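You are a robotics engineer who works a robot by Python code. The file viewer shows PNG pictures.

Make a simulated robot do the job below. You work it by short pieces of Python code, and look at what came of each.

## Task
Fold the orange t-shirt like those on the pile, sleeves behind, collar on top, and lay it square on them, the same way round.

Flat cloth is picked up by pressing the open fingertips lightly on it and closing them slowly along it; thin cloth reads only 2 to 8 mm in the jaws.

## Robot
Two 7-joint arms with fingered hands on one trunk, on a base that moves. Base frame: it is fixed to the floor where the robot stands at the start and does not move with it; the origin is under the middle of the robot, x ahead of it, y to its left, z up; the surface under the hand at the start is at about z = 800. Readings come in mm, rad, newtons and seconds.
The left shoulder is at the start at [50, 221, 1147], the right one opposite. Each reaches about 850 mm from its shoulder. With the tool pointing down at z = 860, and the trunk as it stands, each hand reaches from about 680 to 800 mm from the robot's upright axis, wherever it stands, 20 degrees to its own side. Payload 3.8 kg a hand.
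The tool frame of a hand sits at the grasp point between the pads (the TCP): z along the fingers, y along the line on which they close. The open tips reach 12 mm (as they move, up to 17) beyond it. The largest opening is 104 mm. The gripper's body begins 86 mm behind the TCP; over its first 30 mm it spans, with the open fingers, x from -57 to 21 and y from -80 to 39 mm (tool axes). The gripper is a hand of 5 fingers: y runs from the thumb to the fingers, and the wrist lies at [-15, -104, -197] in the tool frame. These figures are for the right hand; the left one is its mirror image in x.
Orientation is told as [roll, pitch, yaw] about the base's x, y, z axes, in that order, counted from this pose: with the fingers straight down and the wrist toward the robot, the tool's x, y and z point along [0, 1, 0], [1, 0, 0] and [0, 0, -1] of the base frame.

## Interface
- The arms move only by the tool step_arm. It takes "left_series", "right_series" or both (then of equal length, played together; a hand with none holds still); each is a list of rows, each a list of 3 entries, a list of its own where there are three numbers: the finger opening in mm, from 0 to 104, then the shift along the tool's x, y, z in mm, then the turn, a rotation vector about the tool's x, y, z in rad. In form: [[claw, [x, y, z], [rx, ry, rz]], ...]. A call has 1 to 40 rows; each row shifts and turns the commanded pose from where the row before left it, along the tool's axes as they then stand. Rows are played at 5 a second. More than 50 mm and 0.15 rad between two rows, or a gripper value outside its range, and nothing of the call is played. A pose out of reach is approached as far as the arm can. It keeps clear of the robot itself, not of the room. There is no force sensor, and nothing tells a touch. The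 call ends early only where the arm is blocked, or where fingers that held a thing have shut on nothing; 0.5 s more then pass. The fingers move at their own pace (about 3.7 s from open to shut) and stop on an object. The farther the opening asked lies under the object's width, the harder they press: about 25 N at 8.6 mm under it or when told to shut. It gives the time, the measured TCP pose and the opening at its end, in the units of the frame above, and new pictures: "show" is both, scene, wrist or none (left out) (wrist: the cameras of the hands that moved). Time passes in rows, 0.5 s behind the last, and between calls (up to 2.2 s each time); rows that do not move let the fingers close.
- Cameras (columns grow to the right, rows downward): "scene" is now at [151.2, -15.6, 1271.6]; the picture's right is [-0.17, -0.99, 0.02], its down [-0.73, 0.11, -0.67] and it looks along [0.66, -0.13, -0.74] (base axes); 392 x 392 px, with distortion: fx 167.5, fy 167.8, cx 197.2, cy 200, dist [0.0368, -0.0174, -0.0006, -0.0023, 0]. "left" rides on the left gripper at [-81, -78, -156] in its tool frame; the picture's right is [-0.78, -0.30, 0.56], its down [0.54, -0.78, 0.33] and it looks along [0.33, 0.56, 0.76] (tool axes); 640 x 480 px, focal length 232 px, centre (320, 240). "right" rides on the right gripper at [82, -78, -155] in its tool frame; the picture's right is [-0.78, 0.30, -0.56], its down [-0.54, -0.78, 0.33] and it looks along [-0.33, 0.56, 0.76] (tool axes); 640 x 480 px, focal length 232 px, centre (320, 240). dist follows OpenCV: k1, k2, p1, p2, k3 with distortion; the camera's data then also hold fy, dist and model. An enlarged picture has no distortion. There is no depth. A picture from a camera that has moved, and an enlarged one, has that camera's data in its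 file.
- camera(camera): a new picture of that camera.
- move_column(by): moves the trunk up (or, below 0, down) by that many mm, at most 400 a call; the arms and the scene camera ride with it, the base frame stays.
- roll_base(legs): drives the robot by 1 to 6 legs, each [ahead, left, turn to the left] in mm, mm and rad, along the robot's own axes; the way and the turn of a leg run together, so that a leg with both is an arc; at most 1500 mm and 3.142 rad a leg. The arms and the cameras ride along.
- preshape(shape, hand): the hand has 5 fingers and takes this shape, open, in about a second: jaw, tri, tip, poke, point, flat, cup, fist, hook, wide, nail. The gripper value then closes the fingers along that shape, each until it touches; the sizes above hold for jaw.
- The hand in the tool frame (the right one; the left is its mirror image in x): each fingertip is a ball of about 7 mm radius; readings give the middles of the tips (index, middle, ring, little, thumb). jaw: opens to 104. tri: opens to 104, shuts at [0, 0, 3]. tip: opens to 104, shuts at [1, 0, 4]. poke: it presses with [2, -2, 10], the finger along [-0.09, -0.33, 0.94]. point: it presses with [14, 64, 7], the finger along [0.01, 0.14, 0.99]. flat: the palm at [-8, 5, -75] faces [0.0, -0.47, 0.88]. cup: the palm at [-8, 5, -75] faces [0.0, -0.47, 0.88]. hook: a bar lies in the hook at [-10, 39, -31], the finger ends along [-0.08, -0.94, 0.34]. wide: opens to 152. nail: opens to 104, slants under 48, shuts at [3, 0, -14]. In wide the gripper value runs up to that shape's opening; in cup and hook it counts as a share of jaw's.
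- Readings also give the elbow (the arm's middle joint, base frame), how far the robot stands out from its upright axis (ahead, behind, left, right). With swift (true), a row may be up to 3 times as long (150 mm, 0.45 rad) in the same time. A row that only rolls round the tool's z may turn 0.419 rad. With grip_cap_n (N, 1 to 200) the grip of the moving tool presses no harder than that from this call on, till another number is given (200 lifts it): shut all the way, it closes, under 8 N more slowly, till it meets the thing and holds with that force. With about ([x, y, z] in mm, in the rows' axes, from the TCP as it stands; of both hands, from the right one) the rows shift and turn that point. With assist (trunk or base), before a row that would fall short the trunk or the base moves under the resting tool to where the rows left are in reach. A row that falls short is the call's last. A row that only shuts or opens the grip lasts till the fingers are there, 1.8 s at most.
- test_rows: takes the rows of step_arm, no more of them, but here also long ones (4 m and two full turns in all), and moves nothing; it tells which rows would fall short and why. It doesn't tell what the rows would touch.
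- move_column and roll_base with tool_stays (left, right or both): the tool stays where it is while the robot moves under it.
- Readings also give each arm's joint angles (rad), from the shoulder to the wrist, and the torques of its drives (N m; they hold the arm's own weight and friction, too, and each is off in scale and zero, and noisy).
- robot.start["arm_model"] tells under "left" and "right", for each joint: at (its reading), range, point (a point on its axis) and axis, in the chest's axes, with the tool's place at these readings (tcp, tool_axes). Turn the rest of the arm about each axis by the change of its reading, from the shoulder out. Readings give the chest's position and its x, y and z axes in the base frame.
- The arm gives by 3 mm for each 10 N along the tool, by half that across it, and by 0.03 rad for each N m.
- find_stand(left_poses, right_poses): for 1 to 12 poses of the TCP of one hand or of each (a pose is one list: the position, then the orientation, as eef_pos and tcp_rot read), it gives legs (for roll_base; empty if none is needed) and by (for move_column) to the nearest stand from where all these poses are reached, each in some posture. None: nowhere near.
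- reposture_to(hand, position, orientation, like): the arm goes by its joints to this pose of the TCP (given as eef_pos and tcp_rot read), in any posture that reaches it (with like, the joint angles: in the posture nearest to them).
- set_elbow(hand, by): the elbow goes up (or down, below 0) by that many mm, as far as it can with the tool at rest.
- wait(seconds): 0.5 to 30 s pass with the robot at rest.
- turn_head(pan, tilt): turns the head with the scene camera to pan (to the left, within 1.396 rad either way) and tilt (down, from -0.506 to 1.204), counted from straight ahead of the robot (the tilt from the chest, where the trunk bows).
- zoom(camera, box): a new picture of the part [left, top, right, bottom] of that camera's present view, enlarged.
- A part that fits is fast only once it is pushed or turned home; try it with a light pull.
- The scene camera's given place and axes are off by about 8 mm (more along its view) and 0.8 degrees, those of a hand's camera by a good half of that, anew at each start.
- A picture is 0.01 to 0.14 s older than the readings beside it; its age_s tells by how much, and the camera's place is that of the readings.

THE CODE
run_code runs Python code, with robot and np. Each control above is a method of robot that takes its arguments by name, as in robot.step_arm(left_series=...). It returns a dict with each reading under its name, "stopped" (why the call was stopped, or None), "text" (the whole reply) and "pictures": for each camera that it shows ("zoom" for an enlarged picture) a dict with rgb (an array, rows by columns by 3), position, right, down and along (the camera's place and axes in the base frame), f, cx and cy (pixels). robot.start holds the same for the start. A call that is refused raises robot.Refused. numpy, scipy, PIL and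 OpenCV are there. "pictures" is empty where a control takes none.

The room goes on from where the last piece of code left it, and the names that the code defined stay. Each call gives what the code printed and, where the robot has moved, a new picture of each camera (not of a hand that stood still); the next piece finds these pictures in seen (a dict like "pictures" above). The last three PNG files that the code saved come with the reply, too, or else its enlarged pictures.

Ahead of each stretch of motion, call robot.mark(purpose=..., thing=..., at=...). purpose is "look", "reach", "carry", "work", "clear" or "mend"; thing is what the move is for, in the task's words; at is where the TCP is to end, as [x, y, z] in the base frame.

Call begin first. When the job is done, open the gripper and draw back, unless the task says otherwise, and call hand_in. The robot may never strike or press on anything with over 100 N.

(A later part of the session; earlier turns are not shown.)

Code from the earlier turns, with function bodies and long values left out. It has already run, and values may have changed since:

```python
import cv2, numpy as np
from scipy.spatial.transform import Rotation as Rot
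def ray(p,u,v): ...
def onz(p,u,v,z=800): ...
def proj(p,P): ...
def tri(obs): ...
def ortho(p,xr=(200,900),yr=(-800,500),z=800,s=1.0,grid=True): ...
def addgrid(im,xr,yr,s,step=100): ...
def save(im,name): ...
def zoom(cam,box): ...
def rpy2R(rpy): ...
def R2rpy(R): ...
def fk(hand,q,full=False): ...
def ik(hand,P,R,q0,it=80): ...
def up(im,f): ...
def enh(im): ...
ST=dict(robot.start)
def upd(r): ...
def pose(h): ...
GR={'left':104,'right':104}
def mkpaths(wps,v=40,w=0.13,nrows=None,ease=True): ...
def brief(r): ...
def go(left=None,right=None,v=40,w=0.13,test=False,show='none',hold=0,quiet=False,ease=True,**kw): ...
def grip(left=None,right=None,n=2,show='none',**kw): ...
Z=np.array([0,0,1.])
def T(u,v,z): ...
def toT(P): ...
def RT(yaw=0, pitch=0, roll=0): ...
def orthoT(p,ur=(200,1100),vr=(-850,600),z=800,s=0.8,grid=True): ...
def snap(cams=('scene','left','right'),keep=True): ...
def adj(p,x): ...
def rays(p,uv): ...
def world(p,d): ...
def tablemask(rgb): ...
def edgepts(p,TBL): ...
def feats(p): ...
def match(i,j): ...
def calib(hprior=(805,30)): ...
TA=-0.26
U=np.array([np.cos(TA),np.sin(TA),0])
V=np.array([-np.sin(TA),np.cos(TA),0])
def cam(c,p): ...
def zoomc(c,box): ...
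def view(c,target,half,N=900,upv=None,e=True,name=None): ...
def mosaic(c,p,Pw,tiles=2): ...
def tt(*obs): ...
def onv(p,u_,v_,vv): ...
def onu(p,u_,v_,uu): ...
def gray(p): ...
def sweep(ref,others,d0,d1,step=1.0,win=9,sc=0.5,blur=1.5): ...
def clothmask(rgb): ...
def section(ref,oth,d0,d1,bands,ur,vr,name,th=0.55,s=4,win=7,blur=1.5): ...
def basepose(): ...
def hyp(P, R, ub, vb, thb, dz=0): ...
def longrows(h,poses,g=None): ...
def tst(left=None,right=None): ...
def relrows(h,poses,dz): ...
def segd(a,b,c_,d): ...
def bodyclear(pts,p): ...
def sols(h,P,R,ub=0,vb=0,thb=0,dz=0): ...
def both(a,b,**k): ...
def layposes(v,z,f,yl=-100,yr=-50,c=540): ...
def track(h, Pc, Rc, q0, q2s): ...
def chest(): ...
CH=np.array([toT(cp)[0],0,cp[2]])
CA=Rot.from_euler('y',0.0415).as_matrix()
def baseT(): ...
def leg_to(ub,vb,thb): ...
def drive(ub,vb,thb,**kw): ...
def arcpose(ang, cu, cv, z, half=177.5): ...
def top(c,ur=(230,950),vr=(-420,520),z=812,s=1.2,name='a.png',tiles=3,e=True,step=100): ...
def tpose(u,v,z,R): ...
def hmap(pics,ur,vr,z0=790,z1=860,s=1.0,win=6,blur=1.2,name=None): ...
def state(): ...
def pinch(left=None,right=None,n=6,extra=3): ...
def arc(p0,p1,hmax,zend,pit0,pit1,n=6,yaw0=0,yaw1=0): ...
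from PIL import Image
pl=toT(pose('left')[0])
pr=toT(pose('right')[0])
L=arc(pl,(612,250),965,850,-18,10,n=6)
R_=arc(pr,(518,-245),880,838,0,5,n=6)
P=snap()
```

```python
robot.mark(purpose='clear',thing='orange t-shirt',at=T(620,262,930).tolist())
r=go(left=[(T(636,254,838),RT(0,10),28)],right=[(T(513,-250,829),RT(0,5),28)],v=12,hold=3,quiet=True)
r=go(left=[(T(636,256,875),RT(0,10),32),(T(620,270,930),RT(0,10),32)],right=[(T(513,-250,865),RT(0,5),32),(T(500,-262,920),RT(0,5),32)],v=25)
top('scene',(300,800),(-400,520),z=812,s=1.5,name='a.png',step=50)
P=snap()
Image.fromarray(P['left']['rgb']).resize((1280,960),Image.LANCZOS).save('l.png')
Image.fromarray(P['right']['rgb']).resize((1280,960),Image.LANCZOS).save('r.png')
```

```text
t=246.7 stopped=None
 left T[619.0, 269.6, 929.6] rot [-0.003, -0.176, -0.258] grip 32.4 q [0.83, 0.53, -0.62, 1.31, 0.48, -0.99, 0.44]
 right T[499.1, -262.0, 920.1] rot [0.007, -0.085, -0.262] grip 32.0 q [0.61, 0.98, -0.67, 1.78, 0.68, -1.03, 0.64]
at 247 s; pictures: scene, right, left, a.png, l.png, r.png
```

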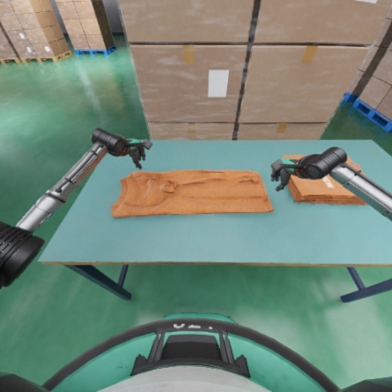

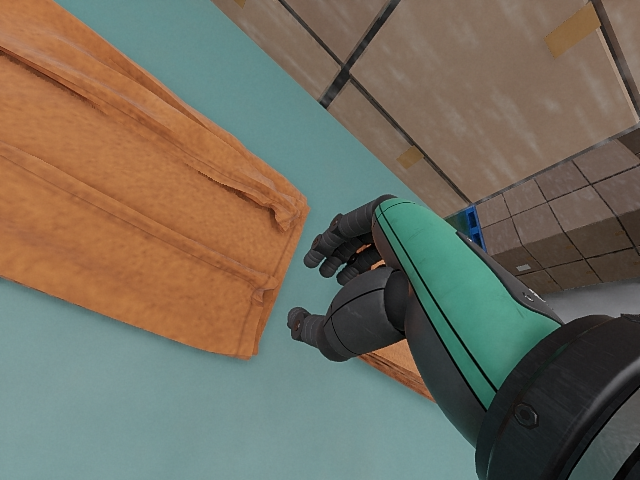

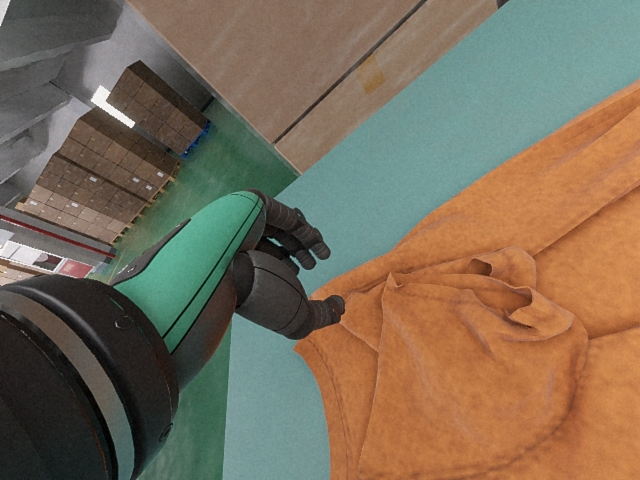

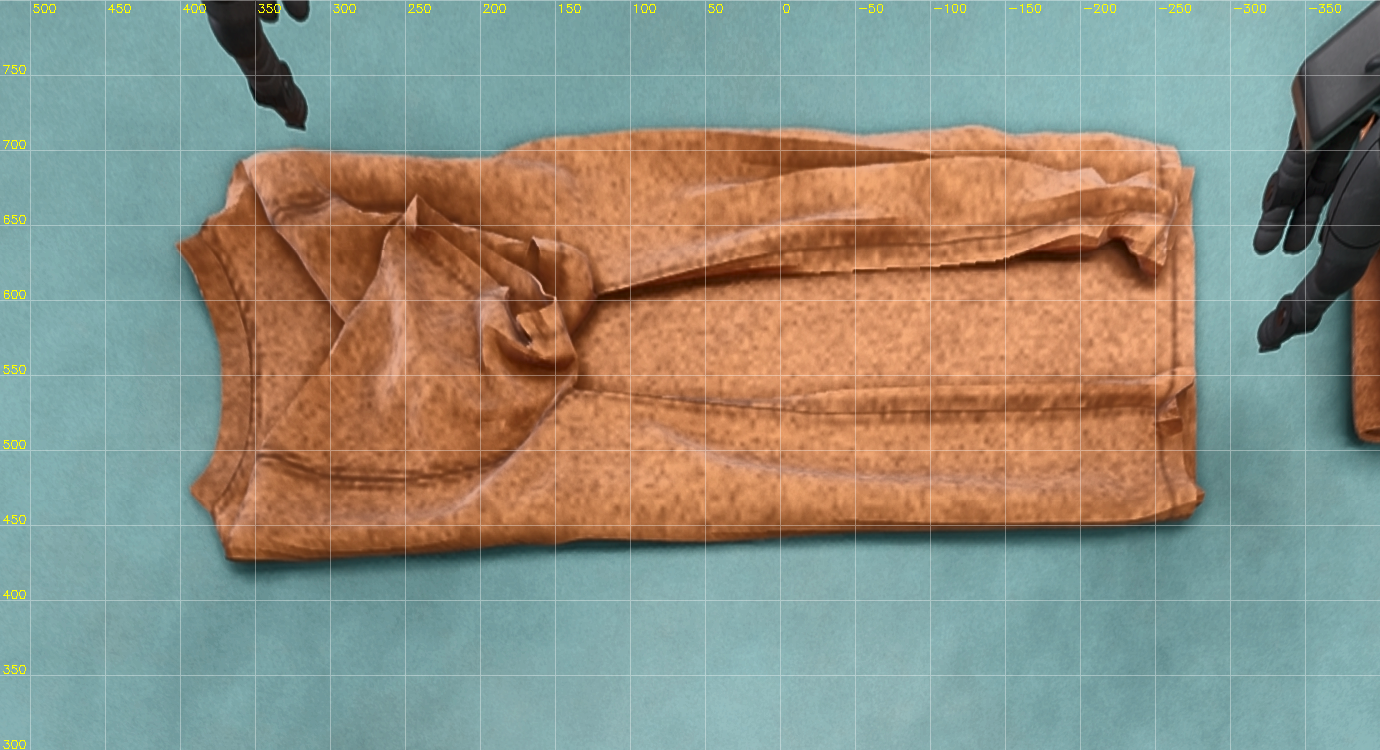

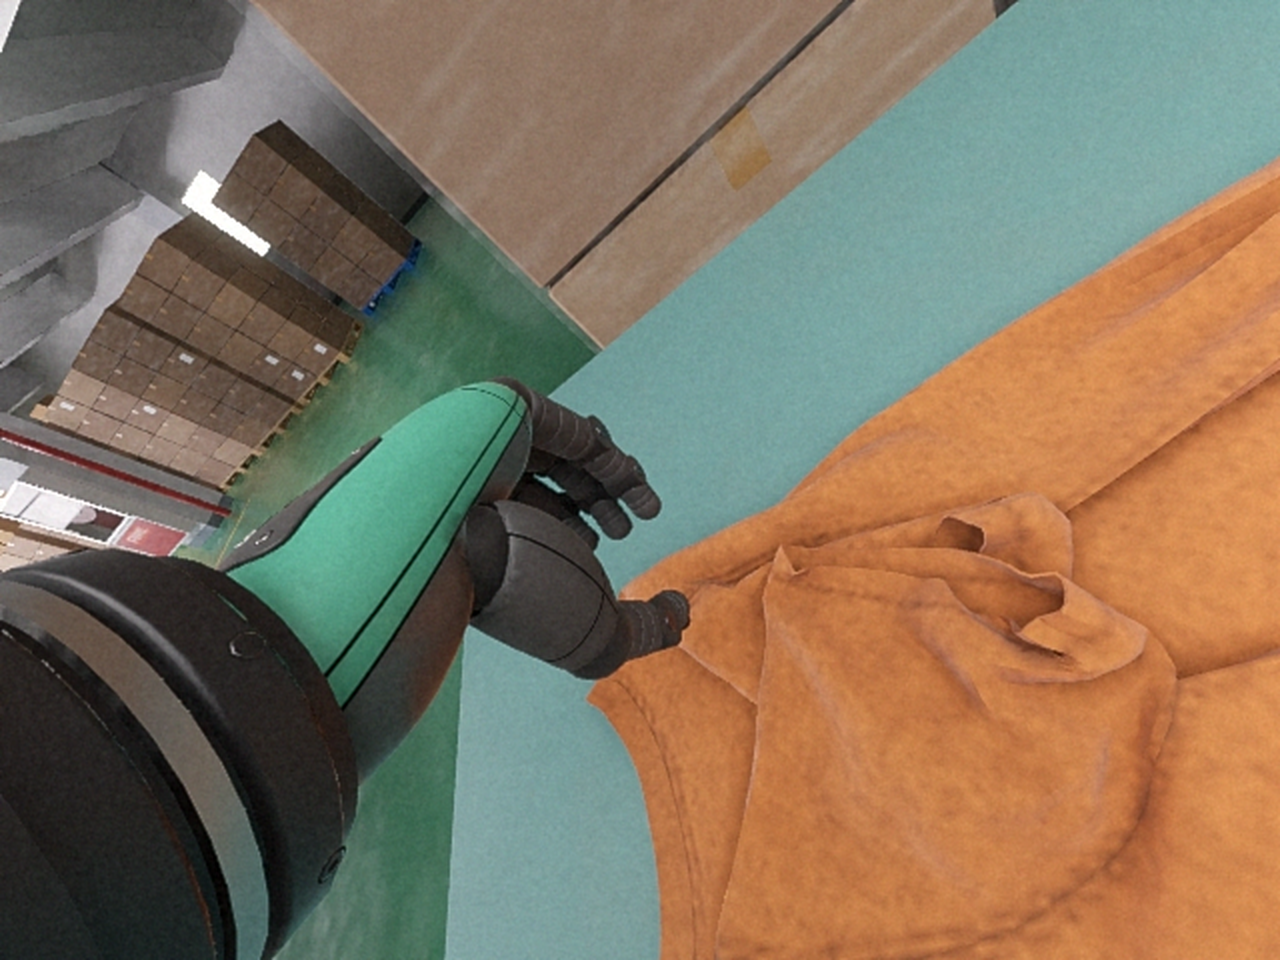

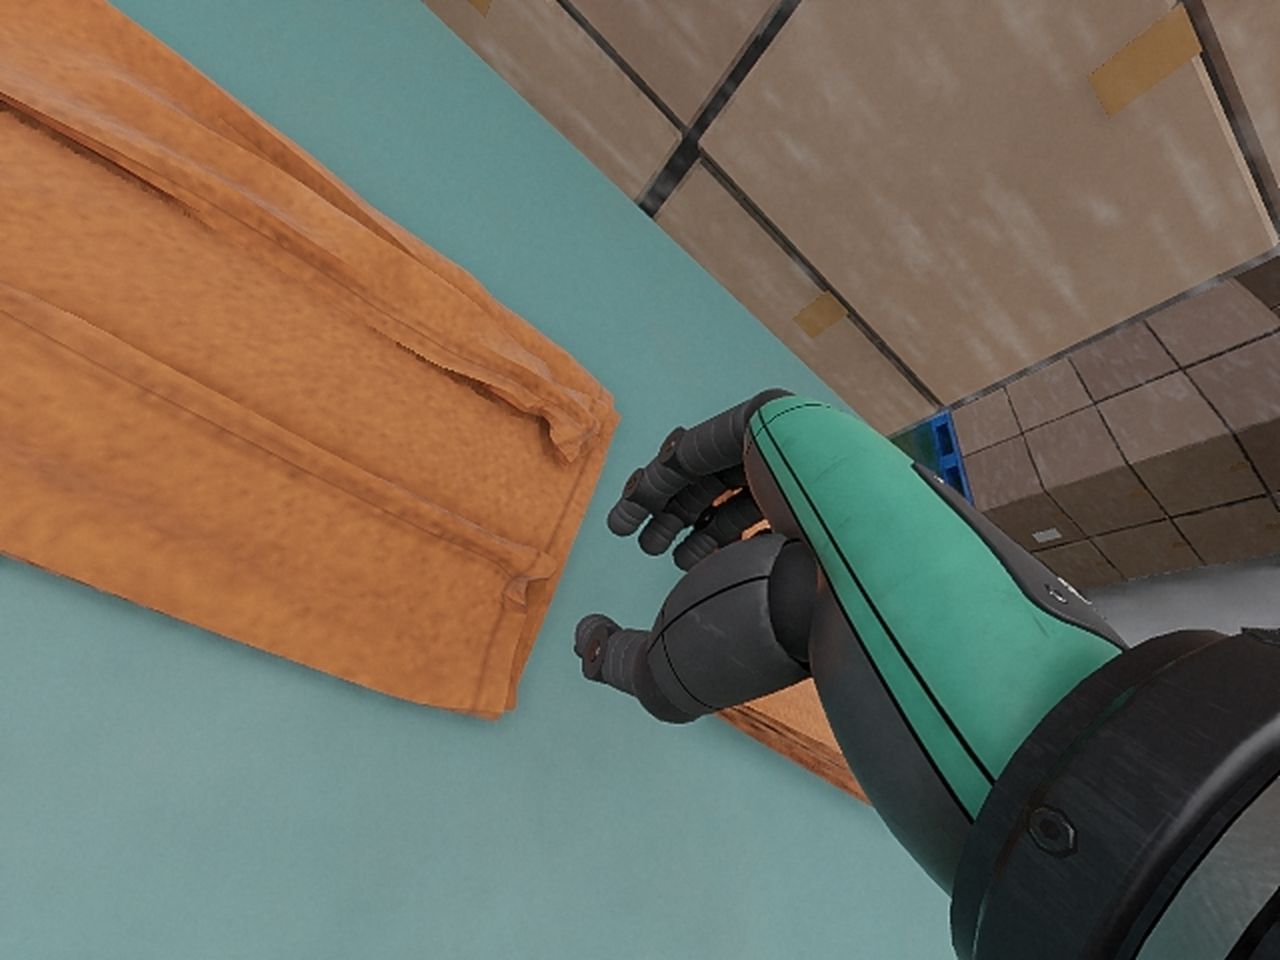

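```python
import time
def setH(H):
    global CH,CA
    b=np.interp(H,[1152,1238,1263,1385],[0.141,0.058,0.0415,0.0]); x=np.interp(H,[1152,1238,1263,1385],[11.1,-16,-17.6,-20])
    CH=np.array([x,0,H]); CA=Rot.from_euler('y',b).as_matrix()
def RE(side,tv=0,tu=0,dy=0):
    # end-edge pinch: side=-1 fingers toward -v, +1 toward +v ; tv: fingers swing toward +v ; tu: fingers swing away (+u)
    Rz=Rot.from_euler('z',TA).as_matrix()
    return Rz@Rot.from_euler('y',-np.radians(tu)).as_matrix()@Rot.from_euler('x',np.radians(tv)).as_matrix()@Rz.T@RT(90*side+dy)
print((RE(-1,20,10)[:,2]@np.array([U,V,Z]).T).round(2),(RE(-1,0,0)[:,1]@np.array([U,V,Z]).T).round(2))
setH(1190)
t0=time.time()
for nm,h,u,z,side,tv,tu in [('L far -90','left',672,815,-1,0,0),('L far -90 tu15','left',672,815,-1,0,15),('L far +90','left',672,815,1,0,10),('R near +90','right',485,815,1,0,0),('R near -90','right',485,815,-1,0,0),('R far +90','right',672,815,1,0,10),('L near +90','left',485,815,1,0,0)]:
    print(nm)
    for th in (-40,-20,0,20,40):
        print('  th',th,''.join('#' if sols(h,T(u,dv,z),RE(side,tv,tu),30,0,th) else '.' for dv in range(500,-501,-100)))
print(time.time()-t0)
```

```text
[ 0.16  0.34 -0.93] [ 0. -1.  0.]
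L far -90
  th -40 ..#######..
  th -20 ..#####....
  th 0 ...........
  th 20 ...........
  th 40 ...........
L far -90 tu15
  th -40 .########..
  th -20 .#######...
  th 0 ..####.....
  th 20 ...........
  th 40 ...........
L far +90
  th -40 #######....
  th -20 ######.....
  th 0 ####.......
  th 20 ...........
  th 40 ...........
R near +90
  th -40 ......##...
  th -20 ....######.
  th 0 ...########
  th 20 ..#########
  th 40 .##########
R near -90
  th -40 ........###
  th -20 ......#####
  th 0 .....######
  th 20 .......####
  th 40 .......####
R far +90
  th -40 ...........
  th -20 ...........
  th 0 .....###...
  th 20 ...#######.
  th 40 ..########.
L near +90
  th -40 ####.......
  th -20 ####.......
  th 0 ######.....
  th 20 #####......
  th 40 ###........
17.417624711990356
at 247 s; pictures: none, as the robot has not moved
```

```python
def scan(nm,h,u,z,side,tv,tu,dy=0,ths=(-40,-25,-10),ub=20):
    print('%-28s'%nm,' | '.join('%d:'%th+''.join('#' if sols(h,T(u,dv,z),RE(side,tv,tu,dy),ub,0,th) else '.' for dv in range(400,-401,-100)) for th in ths))
setH(1220)
for side in(-1,1):
    print('side',side)
    scan('L pinch collar','left',662,818,side,-15,10)
    scan('R pinch collar','right',458,818,side,-15,0)
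    scan('L high','left',737,1200,side,10,20)
    scan('R high','right',533,1200,side,10,20)
    scan('L final','left',737,885,side,35,15)
    scan('R final','right',533,885,side,35,0)
    scan('L hem','left',672,815,side,10,10)
    scan('R hem','right',485,815,side,10,0)
    scan('L hem end','left',662,840,side,-35,10)
    scan('R hem end','right',462,840,side,-35,0)
q=view('scene',T(330,-960,150),350,name='a.png')
```

```text
side -1
L pinch collar               -40:.#######. | -25:.######.. | -10:...##....
R pinch collar               -40:.......## | -25:......### | -10:.....####
L high                       -40:#######.. | -25:.#####... | -10:..##.....
R high                       -40:......### | -25:.....#### | -10:....#####
L final                      -40:######... | -25:#####.... | -10:.##......
R final                      -40:......... | -25:.....#### | -10:...######
L hem                        -40:#######.. | -25:######... | -10:.####....
R hem                        -40:.......## | -25:.....#### | -10:....#####
L hem end                    -40:..######. | -25:...####.. | -10:.........
R hem end                    -40:........# | -25:.......## | -10:......###
side 1
L pinch collar               -40:#######.. | -25:######... | -10:#####....
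R pinch collar               -40:.....###. | -25:....##### | -10:...######
L high                       -40:#..##.... | -25:####..... | -10:###......
R high                       -40:.....#... | -25:...#####. | -10:..#######
L final                      -40:####..... | -25:##....... | -10:.........
R final                      -40:......... | -25:......... | -10:...####..
L hem                        -40:#####.... | -25:####..... | -10:###......
R hem                        -40:......... | -25:....###.. | -10:..######.
L hem end                    -40:########. | -25:#######.. | -10:######...
R hem end                    -40:......##. | -25:.....#### | -10:....#####
at 247 s; pictures: a.png
```

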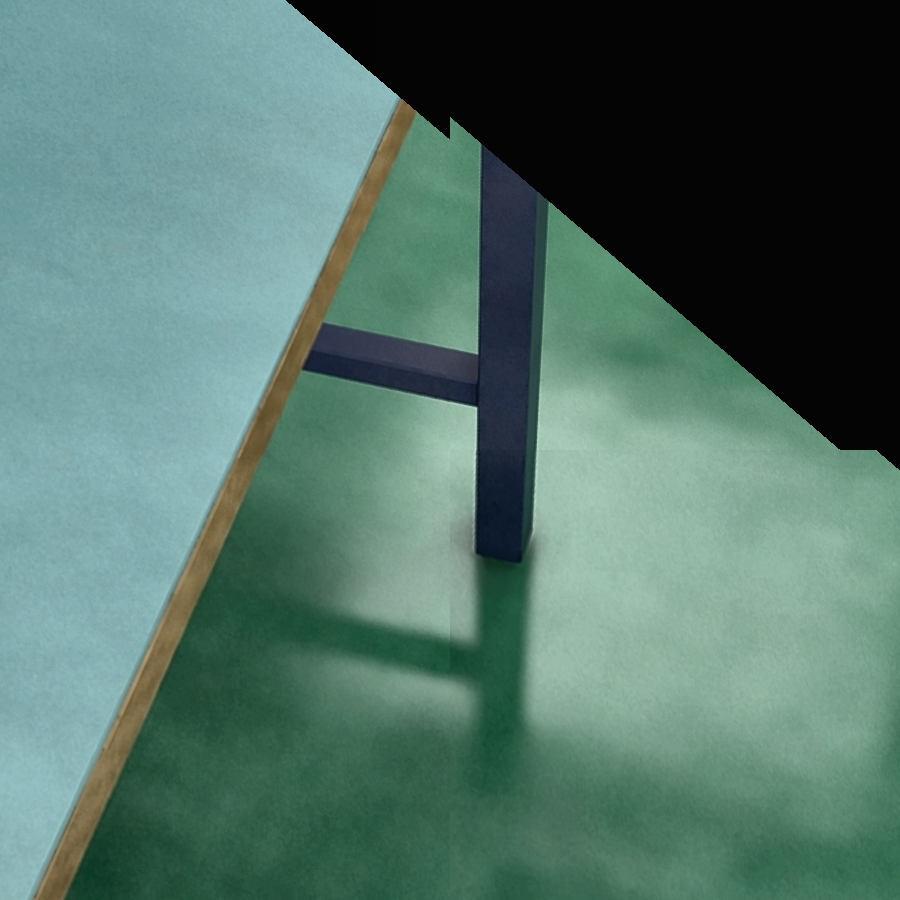

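```python
def scan2(nm,uL,uR,z,tv,tuL,dyL,dyR,ths,ub,dvs=range(250,-201,-50)):
    print('%-26s'%nm,' | '.join('%d:'%th+''.join(both((T(uL,dv,z),RE(-1,tv,tuL,dyL)),(T(uR,dv,z),RE(1,tv,0,dyR)),ub=ub,vb=0,thb=th) for dv in dvs) for th in ths))
setH(1190)
print('dv 250..-200')
for dyL,dyR in[(0,0),(15,0),(15,-15),(25,-10)]:
    print(dyL,dyR)
    scan2('hem',665,492,813,8,6,dyL,dyR,(-20,-12,-4),10)
    scan2('hem end',647,474,840,-25,10,dyL,dyR,(-20,-12,-4),-8)
    scan2('collar',662,455,815,-12,8,dyL,dyR,(-20,-12,-4),-8)
top('scene',(400,730),(200,430),z=808,s=3,name='a.png',step=20,tiles=2)
top('right',(420,740),(-320,-150),z=808,s=3,name='b.png',step=20,tiles=2)
top('scene',(420,740),(-320,-150),z=808,s=3,name='c.png',step=20,tiles=2)
```

```text
dv 250..-200
0 0
hem                        -20:RRR######L | -12:RR#####LLL | -4:L####LLLLL
hem end                    -20:RRRRR##### | -12:LLRR####LL | -4:LLLLLLLLLL
collar                     -20:RRRR#####L | -12:LL#####LLL | -4:LLLLLLLLLL
15 0
hem                        -20:RRR####### | -12:RR######LL | -4:R######LLL
hem end                    -20:RRRRR##### | -12:RRRR###### | -4:LLR#####LL
collar                     -20:RRRR###### | -12:RR######LL | -4:LL####LLLL
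15 -15
hem                        -20:RR######## | -12:R#######LL | -4:#######LLL
hem end                    -20:RRRR###### | -12:RRR####### | -4:LL######LL
collar                     -20:RRR####### | -12:RR######LL | -4:LL####LLLL
25 -10
hem                        -20:RR######## | -12:R########L | -4:#######LLL
hem end                    -20:RRRR###### | -12:RRR####### | -4:LR#######L
collar                     -20:RRR####### | -12:RR#######L | -4:R######LLL
at 247 s; pictures: a.png, b.png, c.png
```

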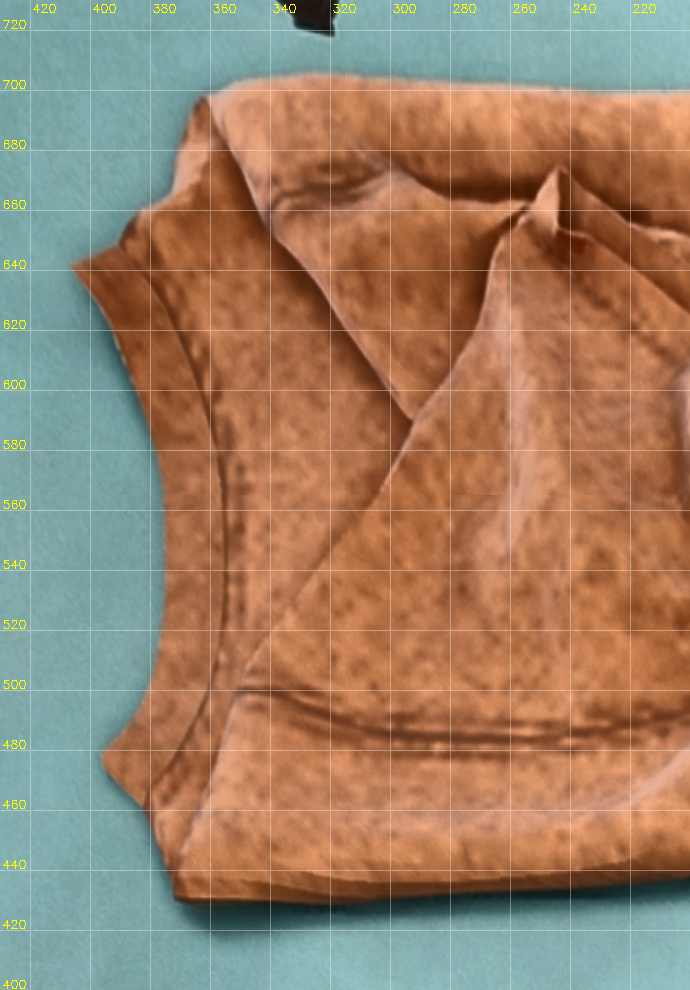

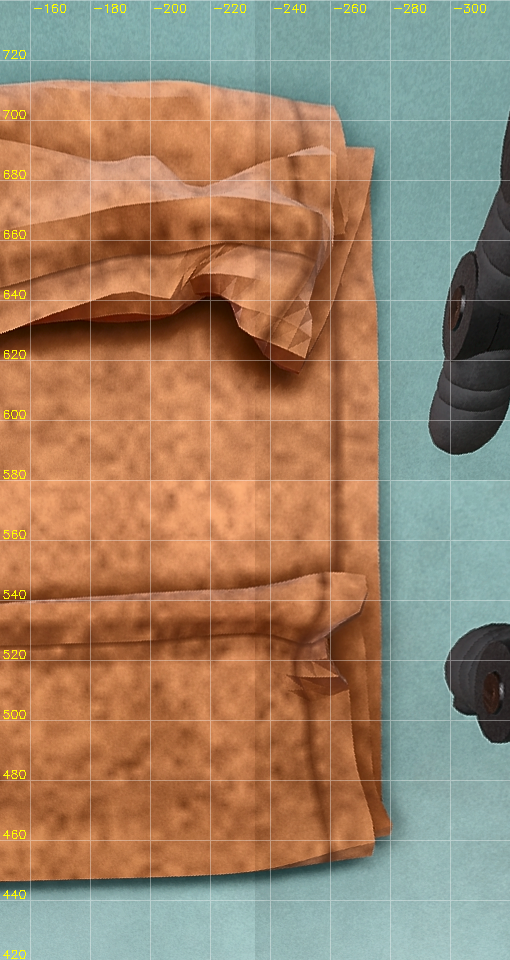

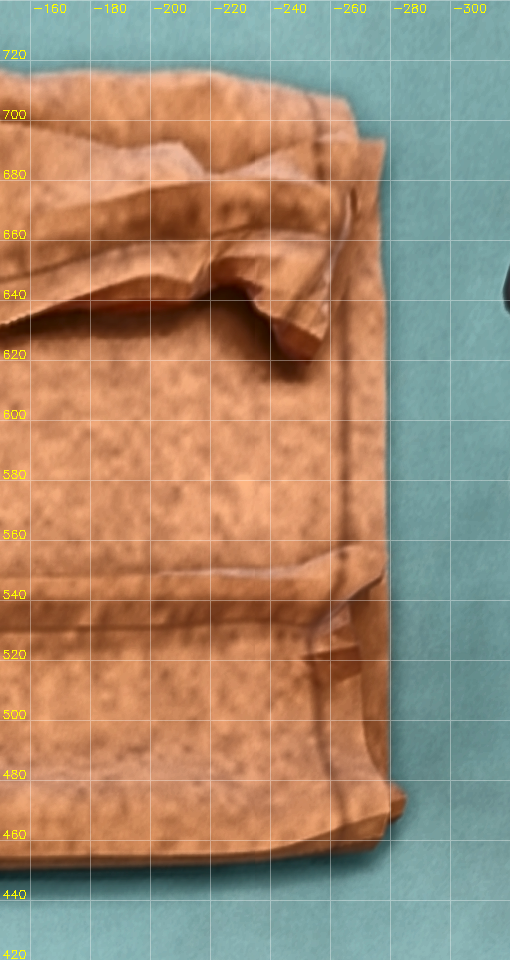

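```python
def tsth(Lp,Rp,ub,vb,th,dz=0):
    return tst([hyp(P,R,ub,vb,th,dz) for P,R in Lp],[hyp(P,R,ub,vb,th,dz) for P,R in Rp])
def tstc(stages,dz=0):
    Ls=[];Rs=[]
    for Lp,Rp,(ub,vb,th) in stages:
        Ls+=[hyp(P,R,ub,vb,th,dz) for P,R in Lp]; Rs+=[hyp(P,R,ub,vb,th,dz) for P,R in Rp]
    return tst(Ls,Rs)
for dz,ub in[(0,25),(0,10),(-45,10)]:
  print(dz,ub)
  S1=([(T(665,-262,900),RE(-1,8,8,5)),(T(665,-262,812),RE(-1,8,8,5)),(T(663,-245,890),RE(-1,0,8,5)),(T(660,-190,975),RE(-1,-8,10,8))],
      [(T(492,-262,900),RE(1,8,0,-5)),(T(492,-262,812),RE(1,8,0,-5)),(T(490,-245,890),RE(1,0,0,-5)),(T(487,-190,975),RE(1,-8,0,-8))],(ub,-210,-12))
  S2=([(T(647,330,920),RE(-1,-18,10,12)),(T(647,352,838),RE(-1,-25,10,12)),(T(662,362,813),RE(-1,-12,8,10))],
      [(T(474,330,920),RE(1,-18,0,-12)),(T(474,352,838),RE(1,-25,0,-12)),(T(455,362,813),RE(1,-12,0,-10))],(ub-15,255,-12))
  tstc([S1,S2],dz)
```

```text
0 25
   [('every', '')]
0 10
   [('left ', 'row 2, 7 (row 2: the arm is stretched; short by 21.0 mm and 0.0 rad; the last pose is in reach with the trunk moved by -100.0 mm; with assist the robot looks for a place from which the rows are in reach)')]
-45 10
   [('every', '')]
at 247 s; pictures: scene
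```

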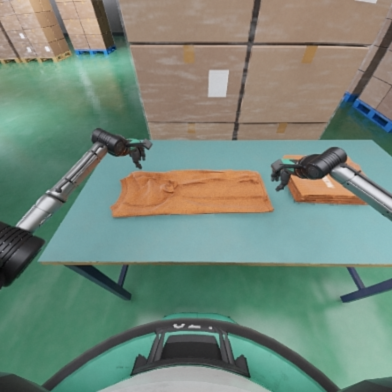

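```python
B1=(20,-210,-12)
pL=(T(665,-266,955),RE(-1,8,8,5)); pR=(T(492,-266,955),RE(1,8,0,-5))
hL=hyp(*pL,*B1); hR=hyp(*pR,*B1)
robot.mark(purpose='reach',thing='orange t-shirt: hem corners',at=T(665,-262,812).tolist())
t=go(left=[(hL[0],hL[1],32)],right=[(hR[0],hR[1],32)],test=True)
if 'every row is in reach' in t:
    r=go(left=[(hL[0],hL[1],32)],right=[(hR[0],hR[1],32)])
    r=upd(robot.move_column(by=-45)); brief(r)
    r=drive(*B1)
    print(ST['chest position'])
```

```text
15 rows; [('every row is in reach', '')]
t=250.2 stopped=None
 left T[589.7, 108.2, 955.3] rot [0.152, 0.128, -1.518] grip 32.4 q [1.2, 0.21, -0.82, 0.85, 1.13, -1.28, -0.92]
 right T[420.3, 71.7, 954.0] rot [0.007, -0.131, 1.435] grip 32.0 q [1.01, 0.36, -0.96, 1.41, 1.54, -1.29, -0.92]
t=251.3 stopped=None
 left T[589.7, 108.3, 911.4] rot [0.154, 0.125, -1.517] grip 32.4 q [1.12, 0.16, -0.57, 0.96, 0.9, -1.4, -0.93]
 right T[420.6, 71.8, 909.6] rot [0.007, -0.136, 1.431] grip 32.0 q [0.9, 0.27, -0.75, 1.47, 1.35, -1.43, -0.9]
t=253.6 stopped=None
 left T[665.3, -268.7, 909.9] rot [0.152, 0.129, -1.724] grip 32.4 q [1.12, 0.16, -0.58, 0.96, 0.9, -1.4, -0.93]
 right T[492.5, -269.2, 908.6] rot [0.009, -0.136, 1.224] grip 32.0 q [0.9, 0.27, -0.75, 1.47, 1.36, -1.43, -0.9]
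base [18.1, -208.0, -11.8] [710.0, 390.0, 320.0, 360.0]
[-39.4, -208.5, 1192.6]
at 254 s; pictures: scene, right, left
```

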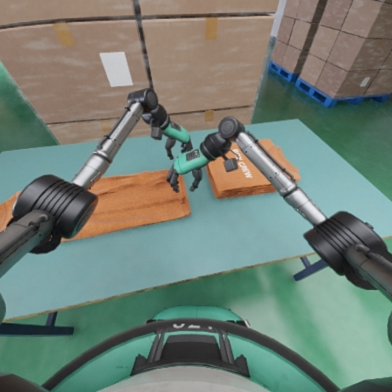

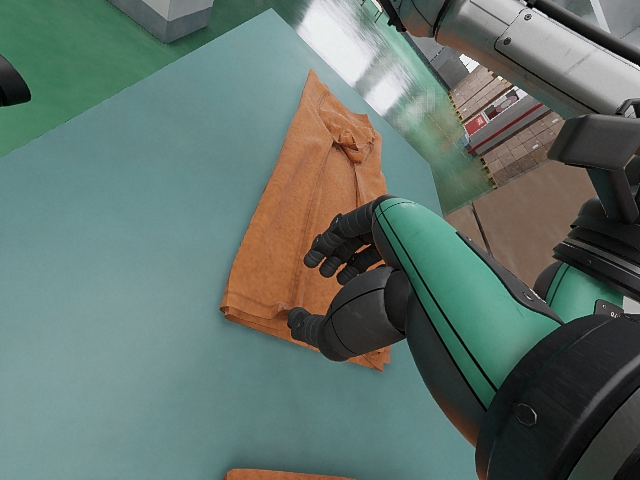

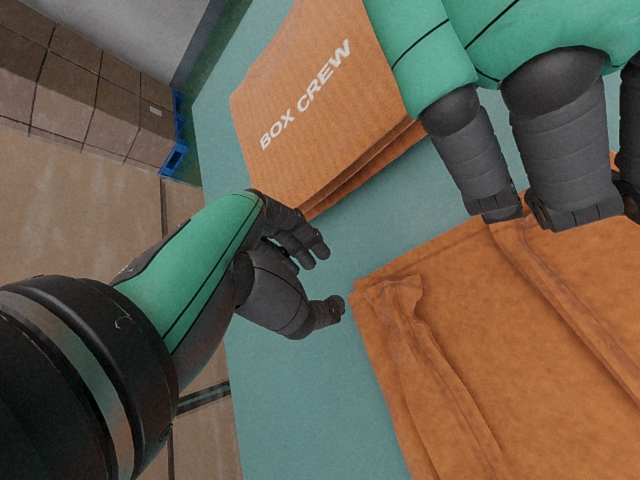

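```python
def camclear(a,b):
    c=a[0]+a[1]@np.array([-81,-78,-156.]); l=b[1].T@(c-b[0])
    # right hand as capsules: knuckle row, palm, wrist
    segs=[([10,50,-85],[-48,45,-90],14),([10,50,-85],[5,-40,-150],22),([-45,45,-90],[-40,-45,-150],22),([-15,-40,-140],[-15,-104,-197],42),([-42,45,-90],[-42,25,-15],10)]
    return round(min(segd(l,l+1e-3,np.array(x,float),np.array(y,float))-r_ for x,y,r_ in segs)), l.round()
print(camclear(pose('left'),pose('right')))
for uL,uR,tv,tu,dl,dr in[(672,485,8,8,0,0),(672,485,8,6,0,-5),(654,467,-25,10,12,-12),(654,467,-25,8,5,-12),(662,455,-12,8,10,-10)]:
    print(camclear((T(uL,0,850),RE(-1,tv,tu,dl)),(T(uR,0,850),RE(1,tv,0,dr))))
top('left',(500,740),(-320,-150),z=804,s=3,name='a.png',step=20,tiles=2)
top('right',(420,660),(-320,-150),z=804,s=3,name='b.png',step=20,tiles=2)
view('scene',T(560,-240,960),220,name='c.png');
```

```text
(40, array([ -58.,   74., -144.]))
(51, array([ -84.,   76., -143.]))
(56, array([ -82.,   84., -147.]))
(40, array([ -57.,   81., -139.]))
(53, array([ -67.,   92., -144.]))
(52, array([ -82.,   81., -142.]))
at 254 s; pictures: a.png, b.png, c.png
```

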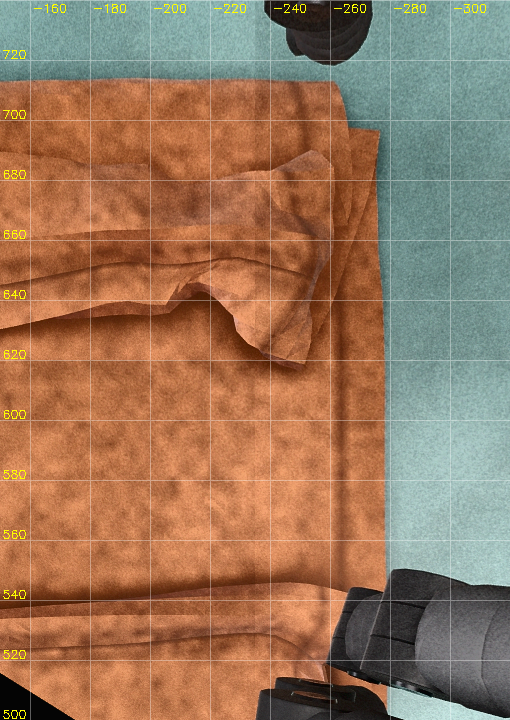

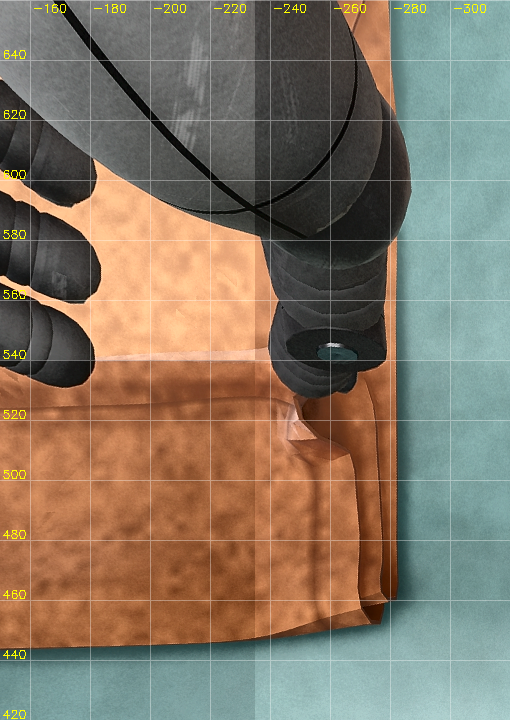

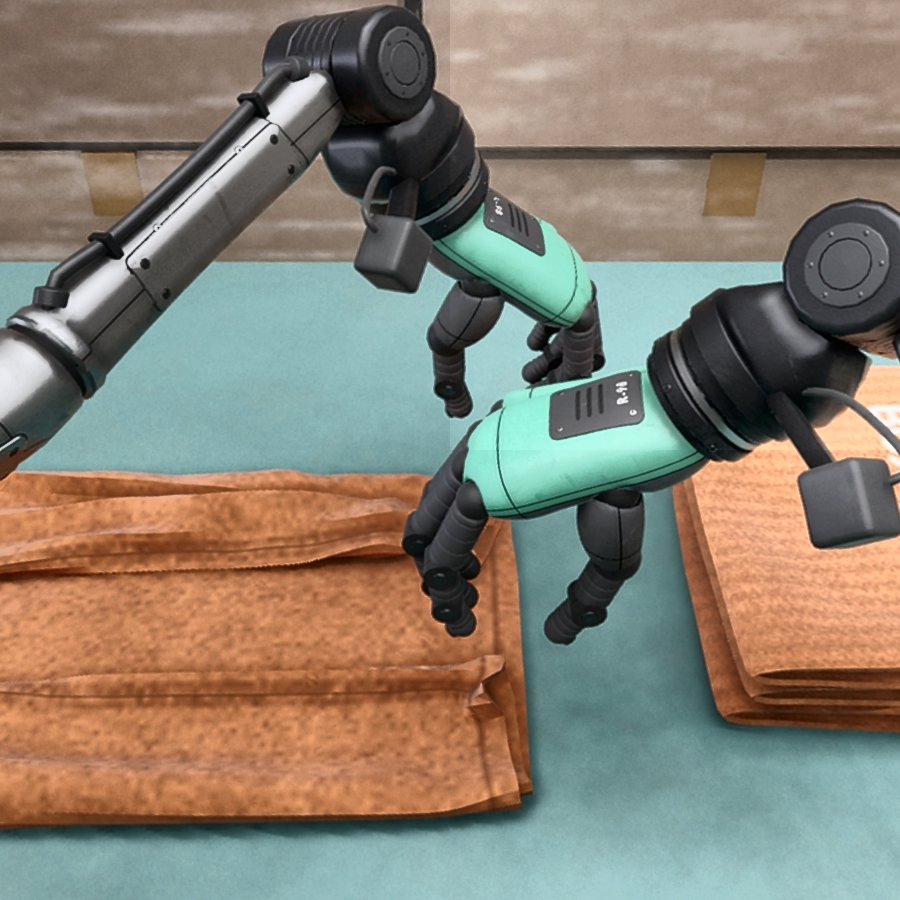

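```python
RL1=RE(-1,8,6,3); RR1=RE(1,8,0,-4)
L=[(T(668,-263,860),RL1,32),(T(668,-263,826),RL1,32)]; R_=[(T(486,-268,860),RR1,32),(T(486,-268,826),RR1,32)]
t=go(left=L+[(T(668,-263,811),RL1,32)],right=R_+[(T(486,-268,811),RR1,32)],test=True)
if 'every row is in reach' in t:
    r=go(left=L,right=R_,v=[30,15],quiet=True); state()
    r=go(left=[(T(668,-263,813),RL1,32)],right=[(T(486,-268,813),RR1,32)],v=7,quiet=True); state()
    view('left',T(668,-263,810),70,name='a.png'); view('right',T(486,-268,810),70,name='b.png')
```

```text
4 rows; [('every row is in reach', '')]
left [ 667.2 -261.   826. ] [0.115, 0.131, -1.761] tips [[-5.4, 22.6, 3.3], [10.8, 22.9, 3.9], [26.6, 23.4, 0.1], [42.8, 24.8, -12.1], [0.1, -25.0, 2.8]] tq [17.68, -0.66, 2.78, 6.12, 0.47, 0.44, 0.0]
right [ 485.7 -266.6  826.1] [0.009, -0.136, 1.238] tips [[6.1, 23.1, 3.9], [-10.8, 22.3, 3.8], [-27.1, 24.4, -0.1], [-43.1, 25.1, -11.6], [-0.6, -23.4, 3.0]] tq [15.05, -0.96, 4.24, 6.29, 0.68, 0.52, -0.01]
left [ 668.4 -264.2  816. ] [0.108, 0.131, -1.77] tips [[-5.0, 22.6, 3.0], [10.8, 22.9, 3.9], [26.6, 23.4, 0.1], [42.8, 24.8, -12.1], [0.1, -25.0, 2.8]] tq [15.15, -0.44, 1.59, 5.17, 0.26, 0.15, -0.07]
right [ 485.5 -268.2  814.3] [0.007, -0.142, 1.243] tips [[6.1, 23.1, 3.9], [-10.8, 22.3, 3.8], [-27.1, 24.4, -0.1], [-43.1, 25.1, -11.6], [-0.6, -23.4, 3.0]] tq [14.86, -1.18, 3.47, 5.68, 0.55, 0.33, -0.03]
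at 256 s; pictures: scene, right, left, a.png, b.png
```

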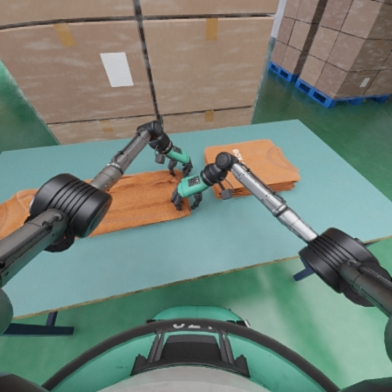

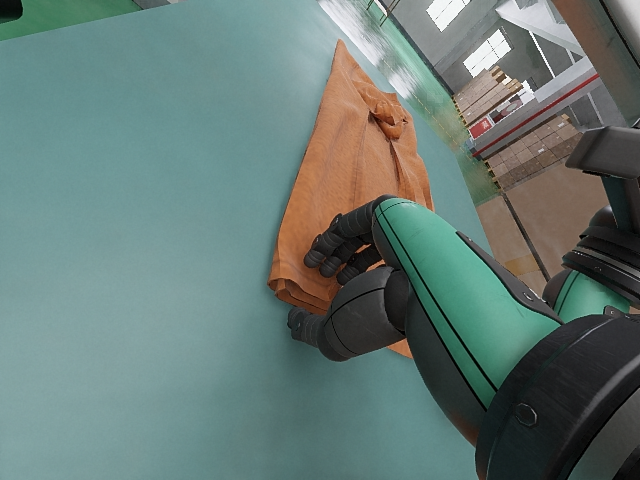

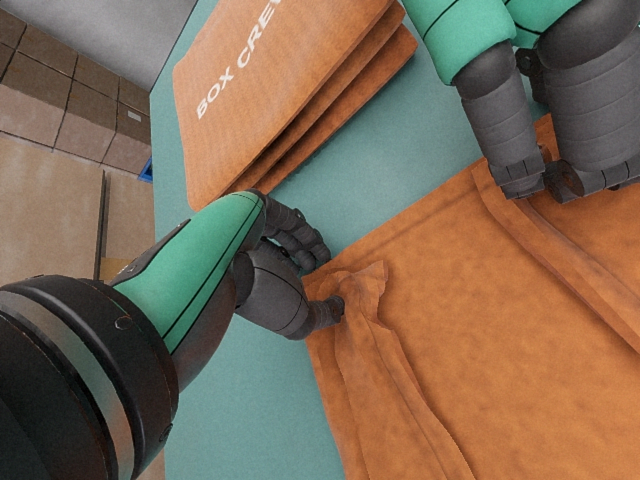

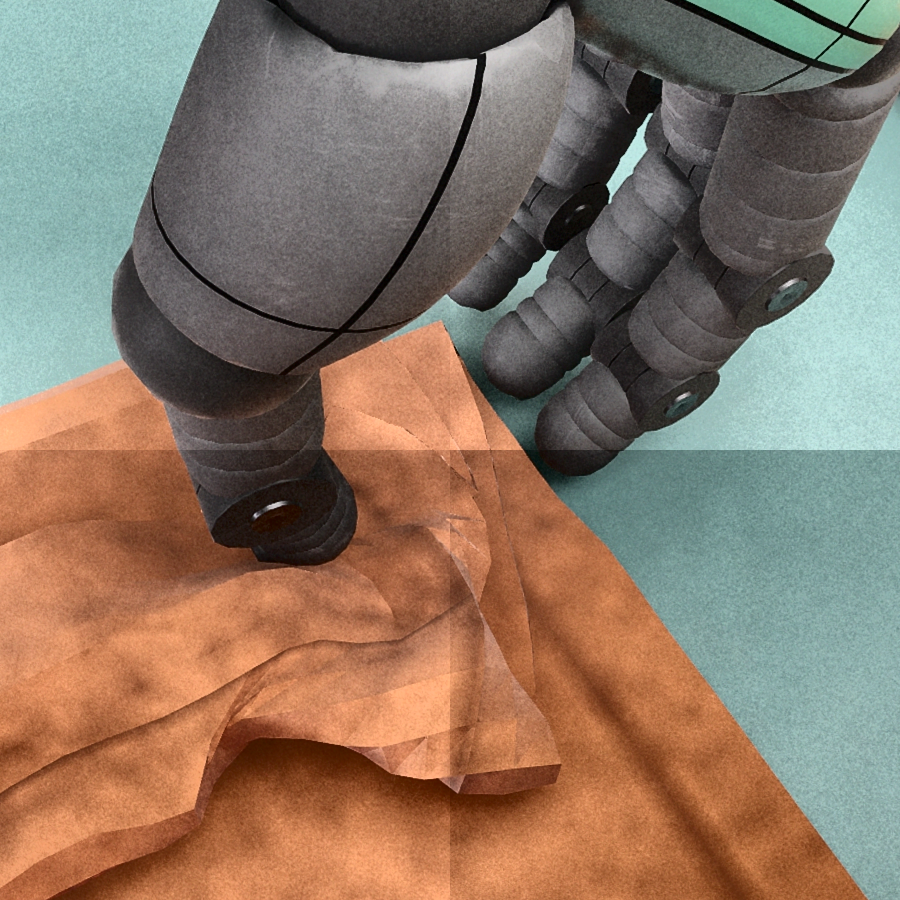

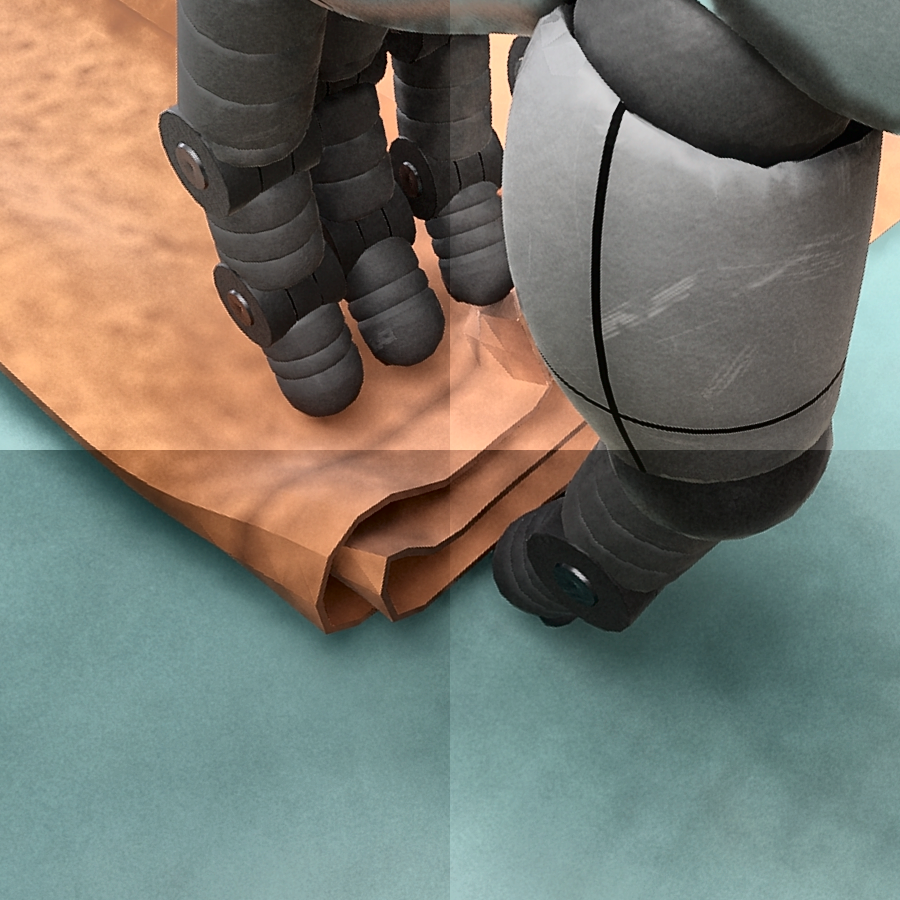

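```python
def pinchw(left=None,right=None,n=6):
    a={}
    for h,d in(('left',left),('right',right)):
        if d is not None:
            dw=d[0]*U+d[1]*V+d[2]*Z; dt=pose(h)[1].T@dw/n
            a[h+'_series']=[[0,dt.tolist(),[0,0,0]] for _ in range(n)]+[[0,[0,0,0],[0,0,0]]]; GR[h]=0
    r=upd(robot.step_arm(**a,show='none')); print(r['stopped'],ST['time_s']); state(); return r
pinchw(left=(0,12,-2),right=(0,14,-3))
robot.mark(purpose='work',thing='orange t-shirt: fold the hem up to the shoulders',at=T(652,355,838).tolist())
r=go(left=[(T(668,-244,865),RE(-1,8,6,3),0)],right=[(T(486,-247,865),RE(1,8,0,-4),0)],v=15,quiet=True); state()
view('left',T(660,-244,850),110,name='a.png'); view('right',T(486,-247,850),110,name='b.png'); view('scene',T(570,-240,850),200,name='c.png');
```

```text
None 257.6
left [ 668.5 -253.7  815.4] [0.112, 0.131, -1.771] tips [[-6.2, 2.5, 3.8], [10.5, 1.9, 4.4], [27.8, 0.0, 0.0], [41.7, 2.0, -11.4], [1.1, -15.2, 4.1]] tq [14.84, 0.19, 1.77, 3.35, -0.18, 0.15, -0.09]
right [ 485.5 -253.4  814.2] [0.005, -0.143, 1.244] tips [[5.5, 1.8, 3.3], [-10.7, 5.4, 5.4], [-26.3, -0.1, 0.9], [-41.8, 2.5, -13.2], [-0.3, -12.4, 4.0]] tq [11.96, -0.44, 2.68, 3.83, 0.13, 0.13, -0.07]
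left [ 668.8 -241.7  860.9] [0.112, 0.133, -1.763] tips [[-7.0, 3.3, 4.9], [12.7, -1.3, 4.0], [27.8, 0.0, 0.0], [41.7, 2.0, -11.4], [-0.3, -9.2, 2.9]] tq [18.75, -0.75, 3.71, 5.74, 0.53, 0.41, -0.06]
right [ 486.2 -247.1  861.1] [0.017, -0.141, 1.241] tips [[5.9, 1.0, 3.7], [-13.3, 6.5, 5.7], [-26.3, -0.1, 0.9], [-41.8, 2.5, -13.2], [-3.9, -7.3, 3.2]] tq [16.26, -2.18, 4.48, 5.71, 0.76, 0.41, -0.05]
at 259 s; pictures: scene, right, left, a.png, b.png, c.png
```

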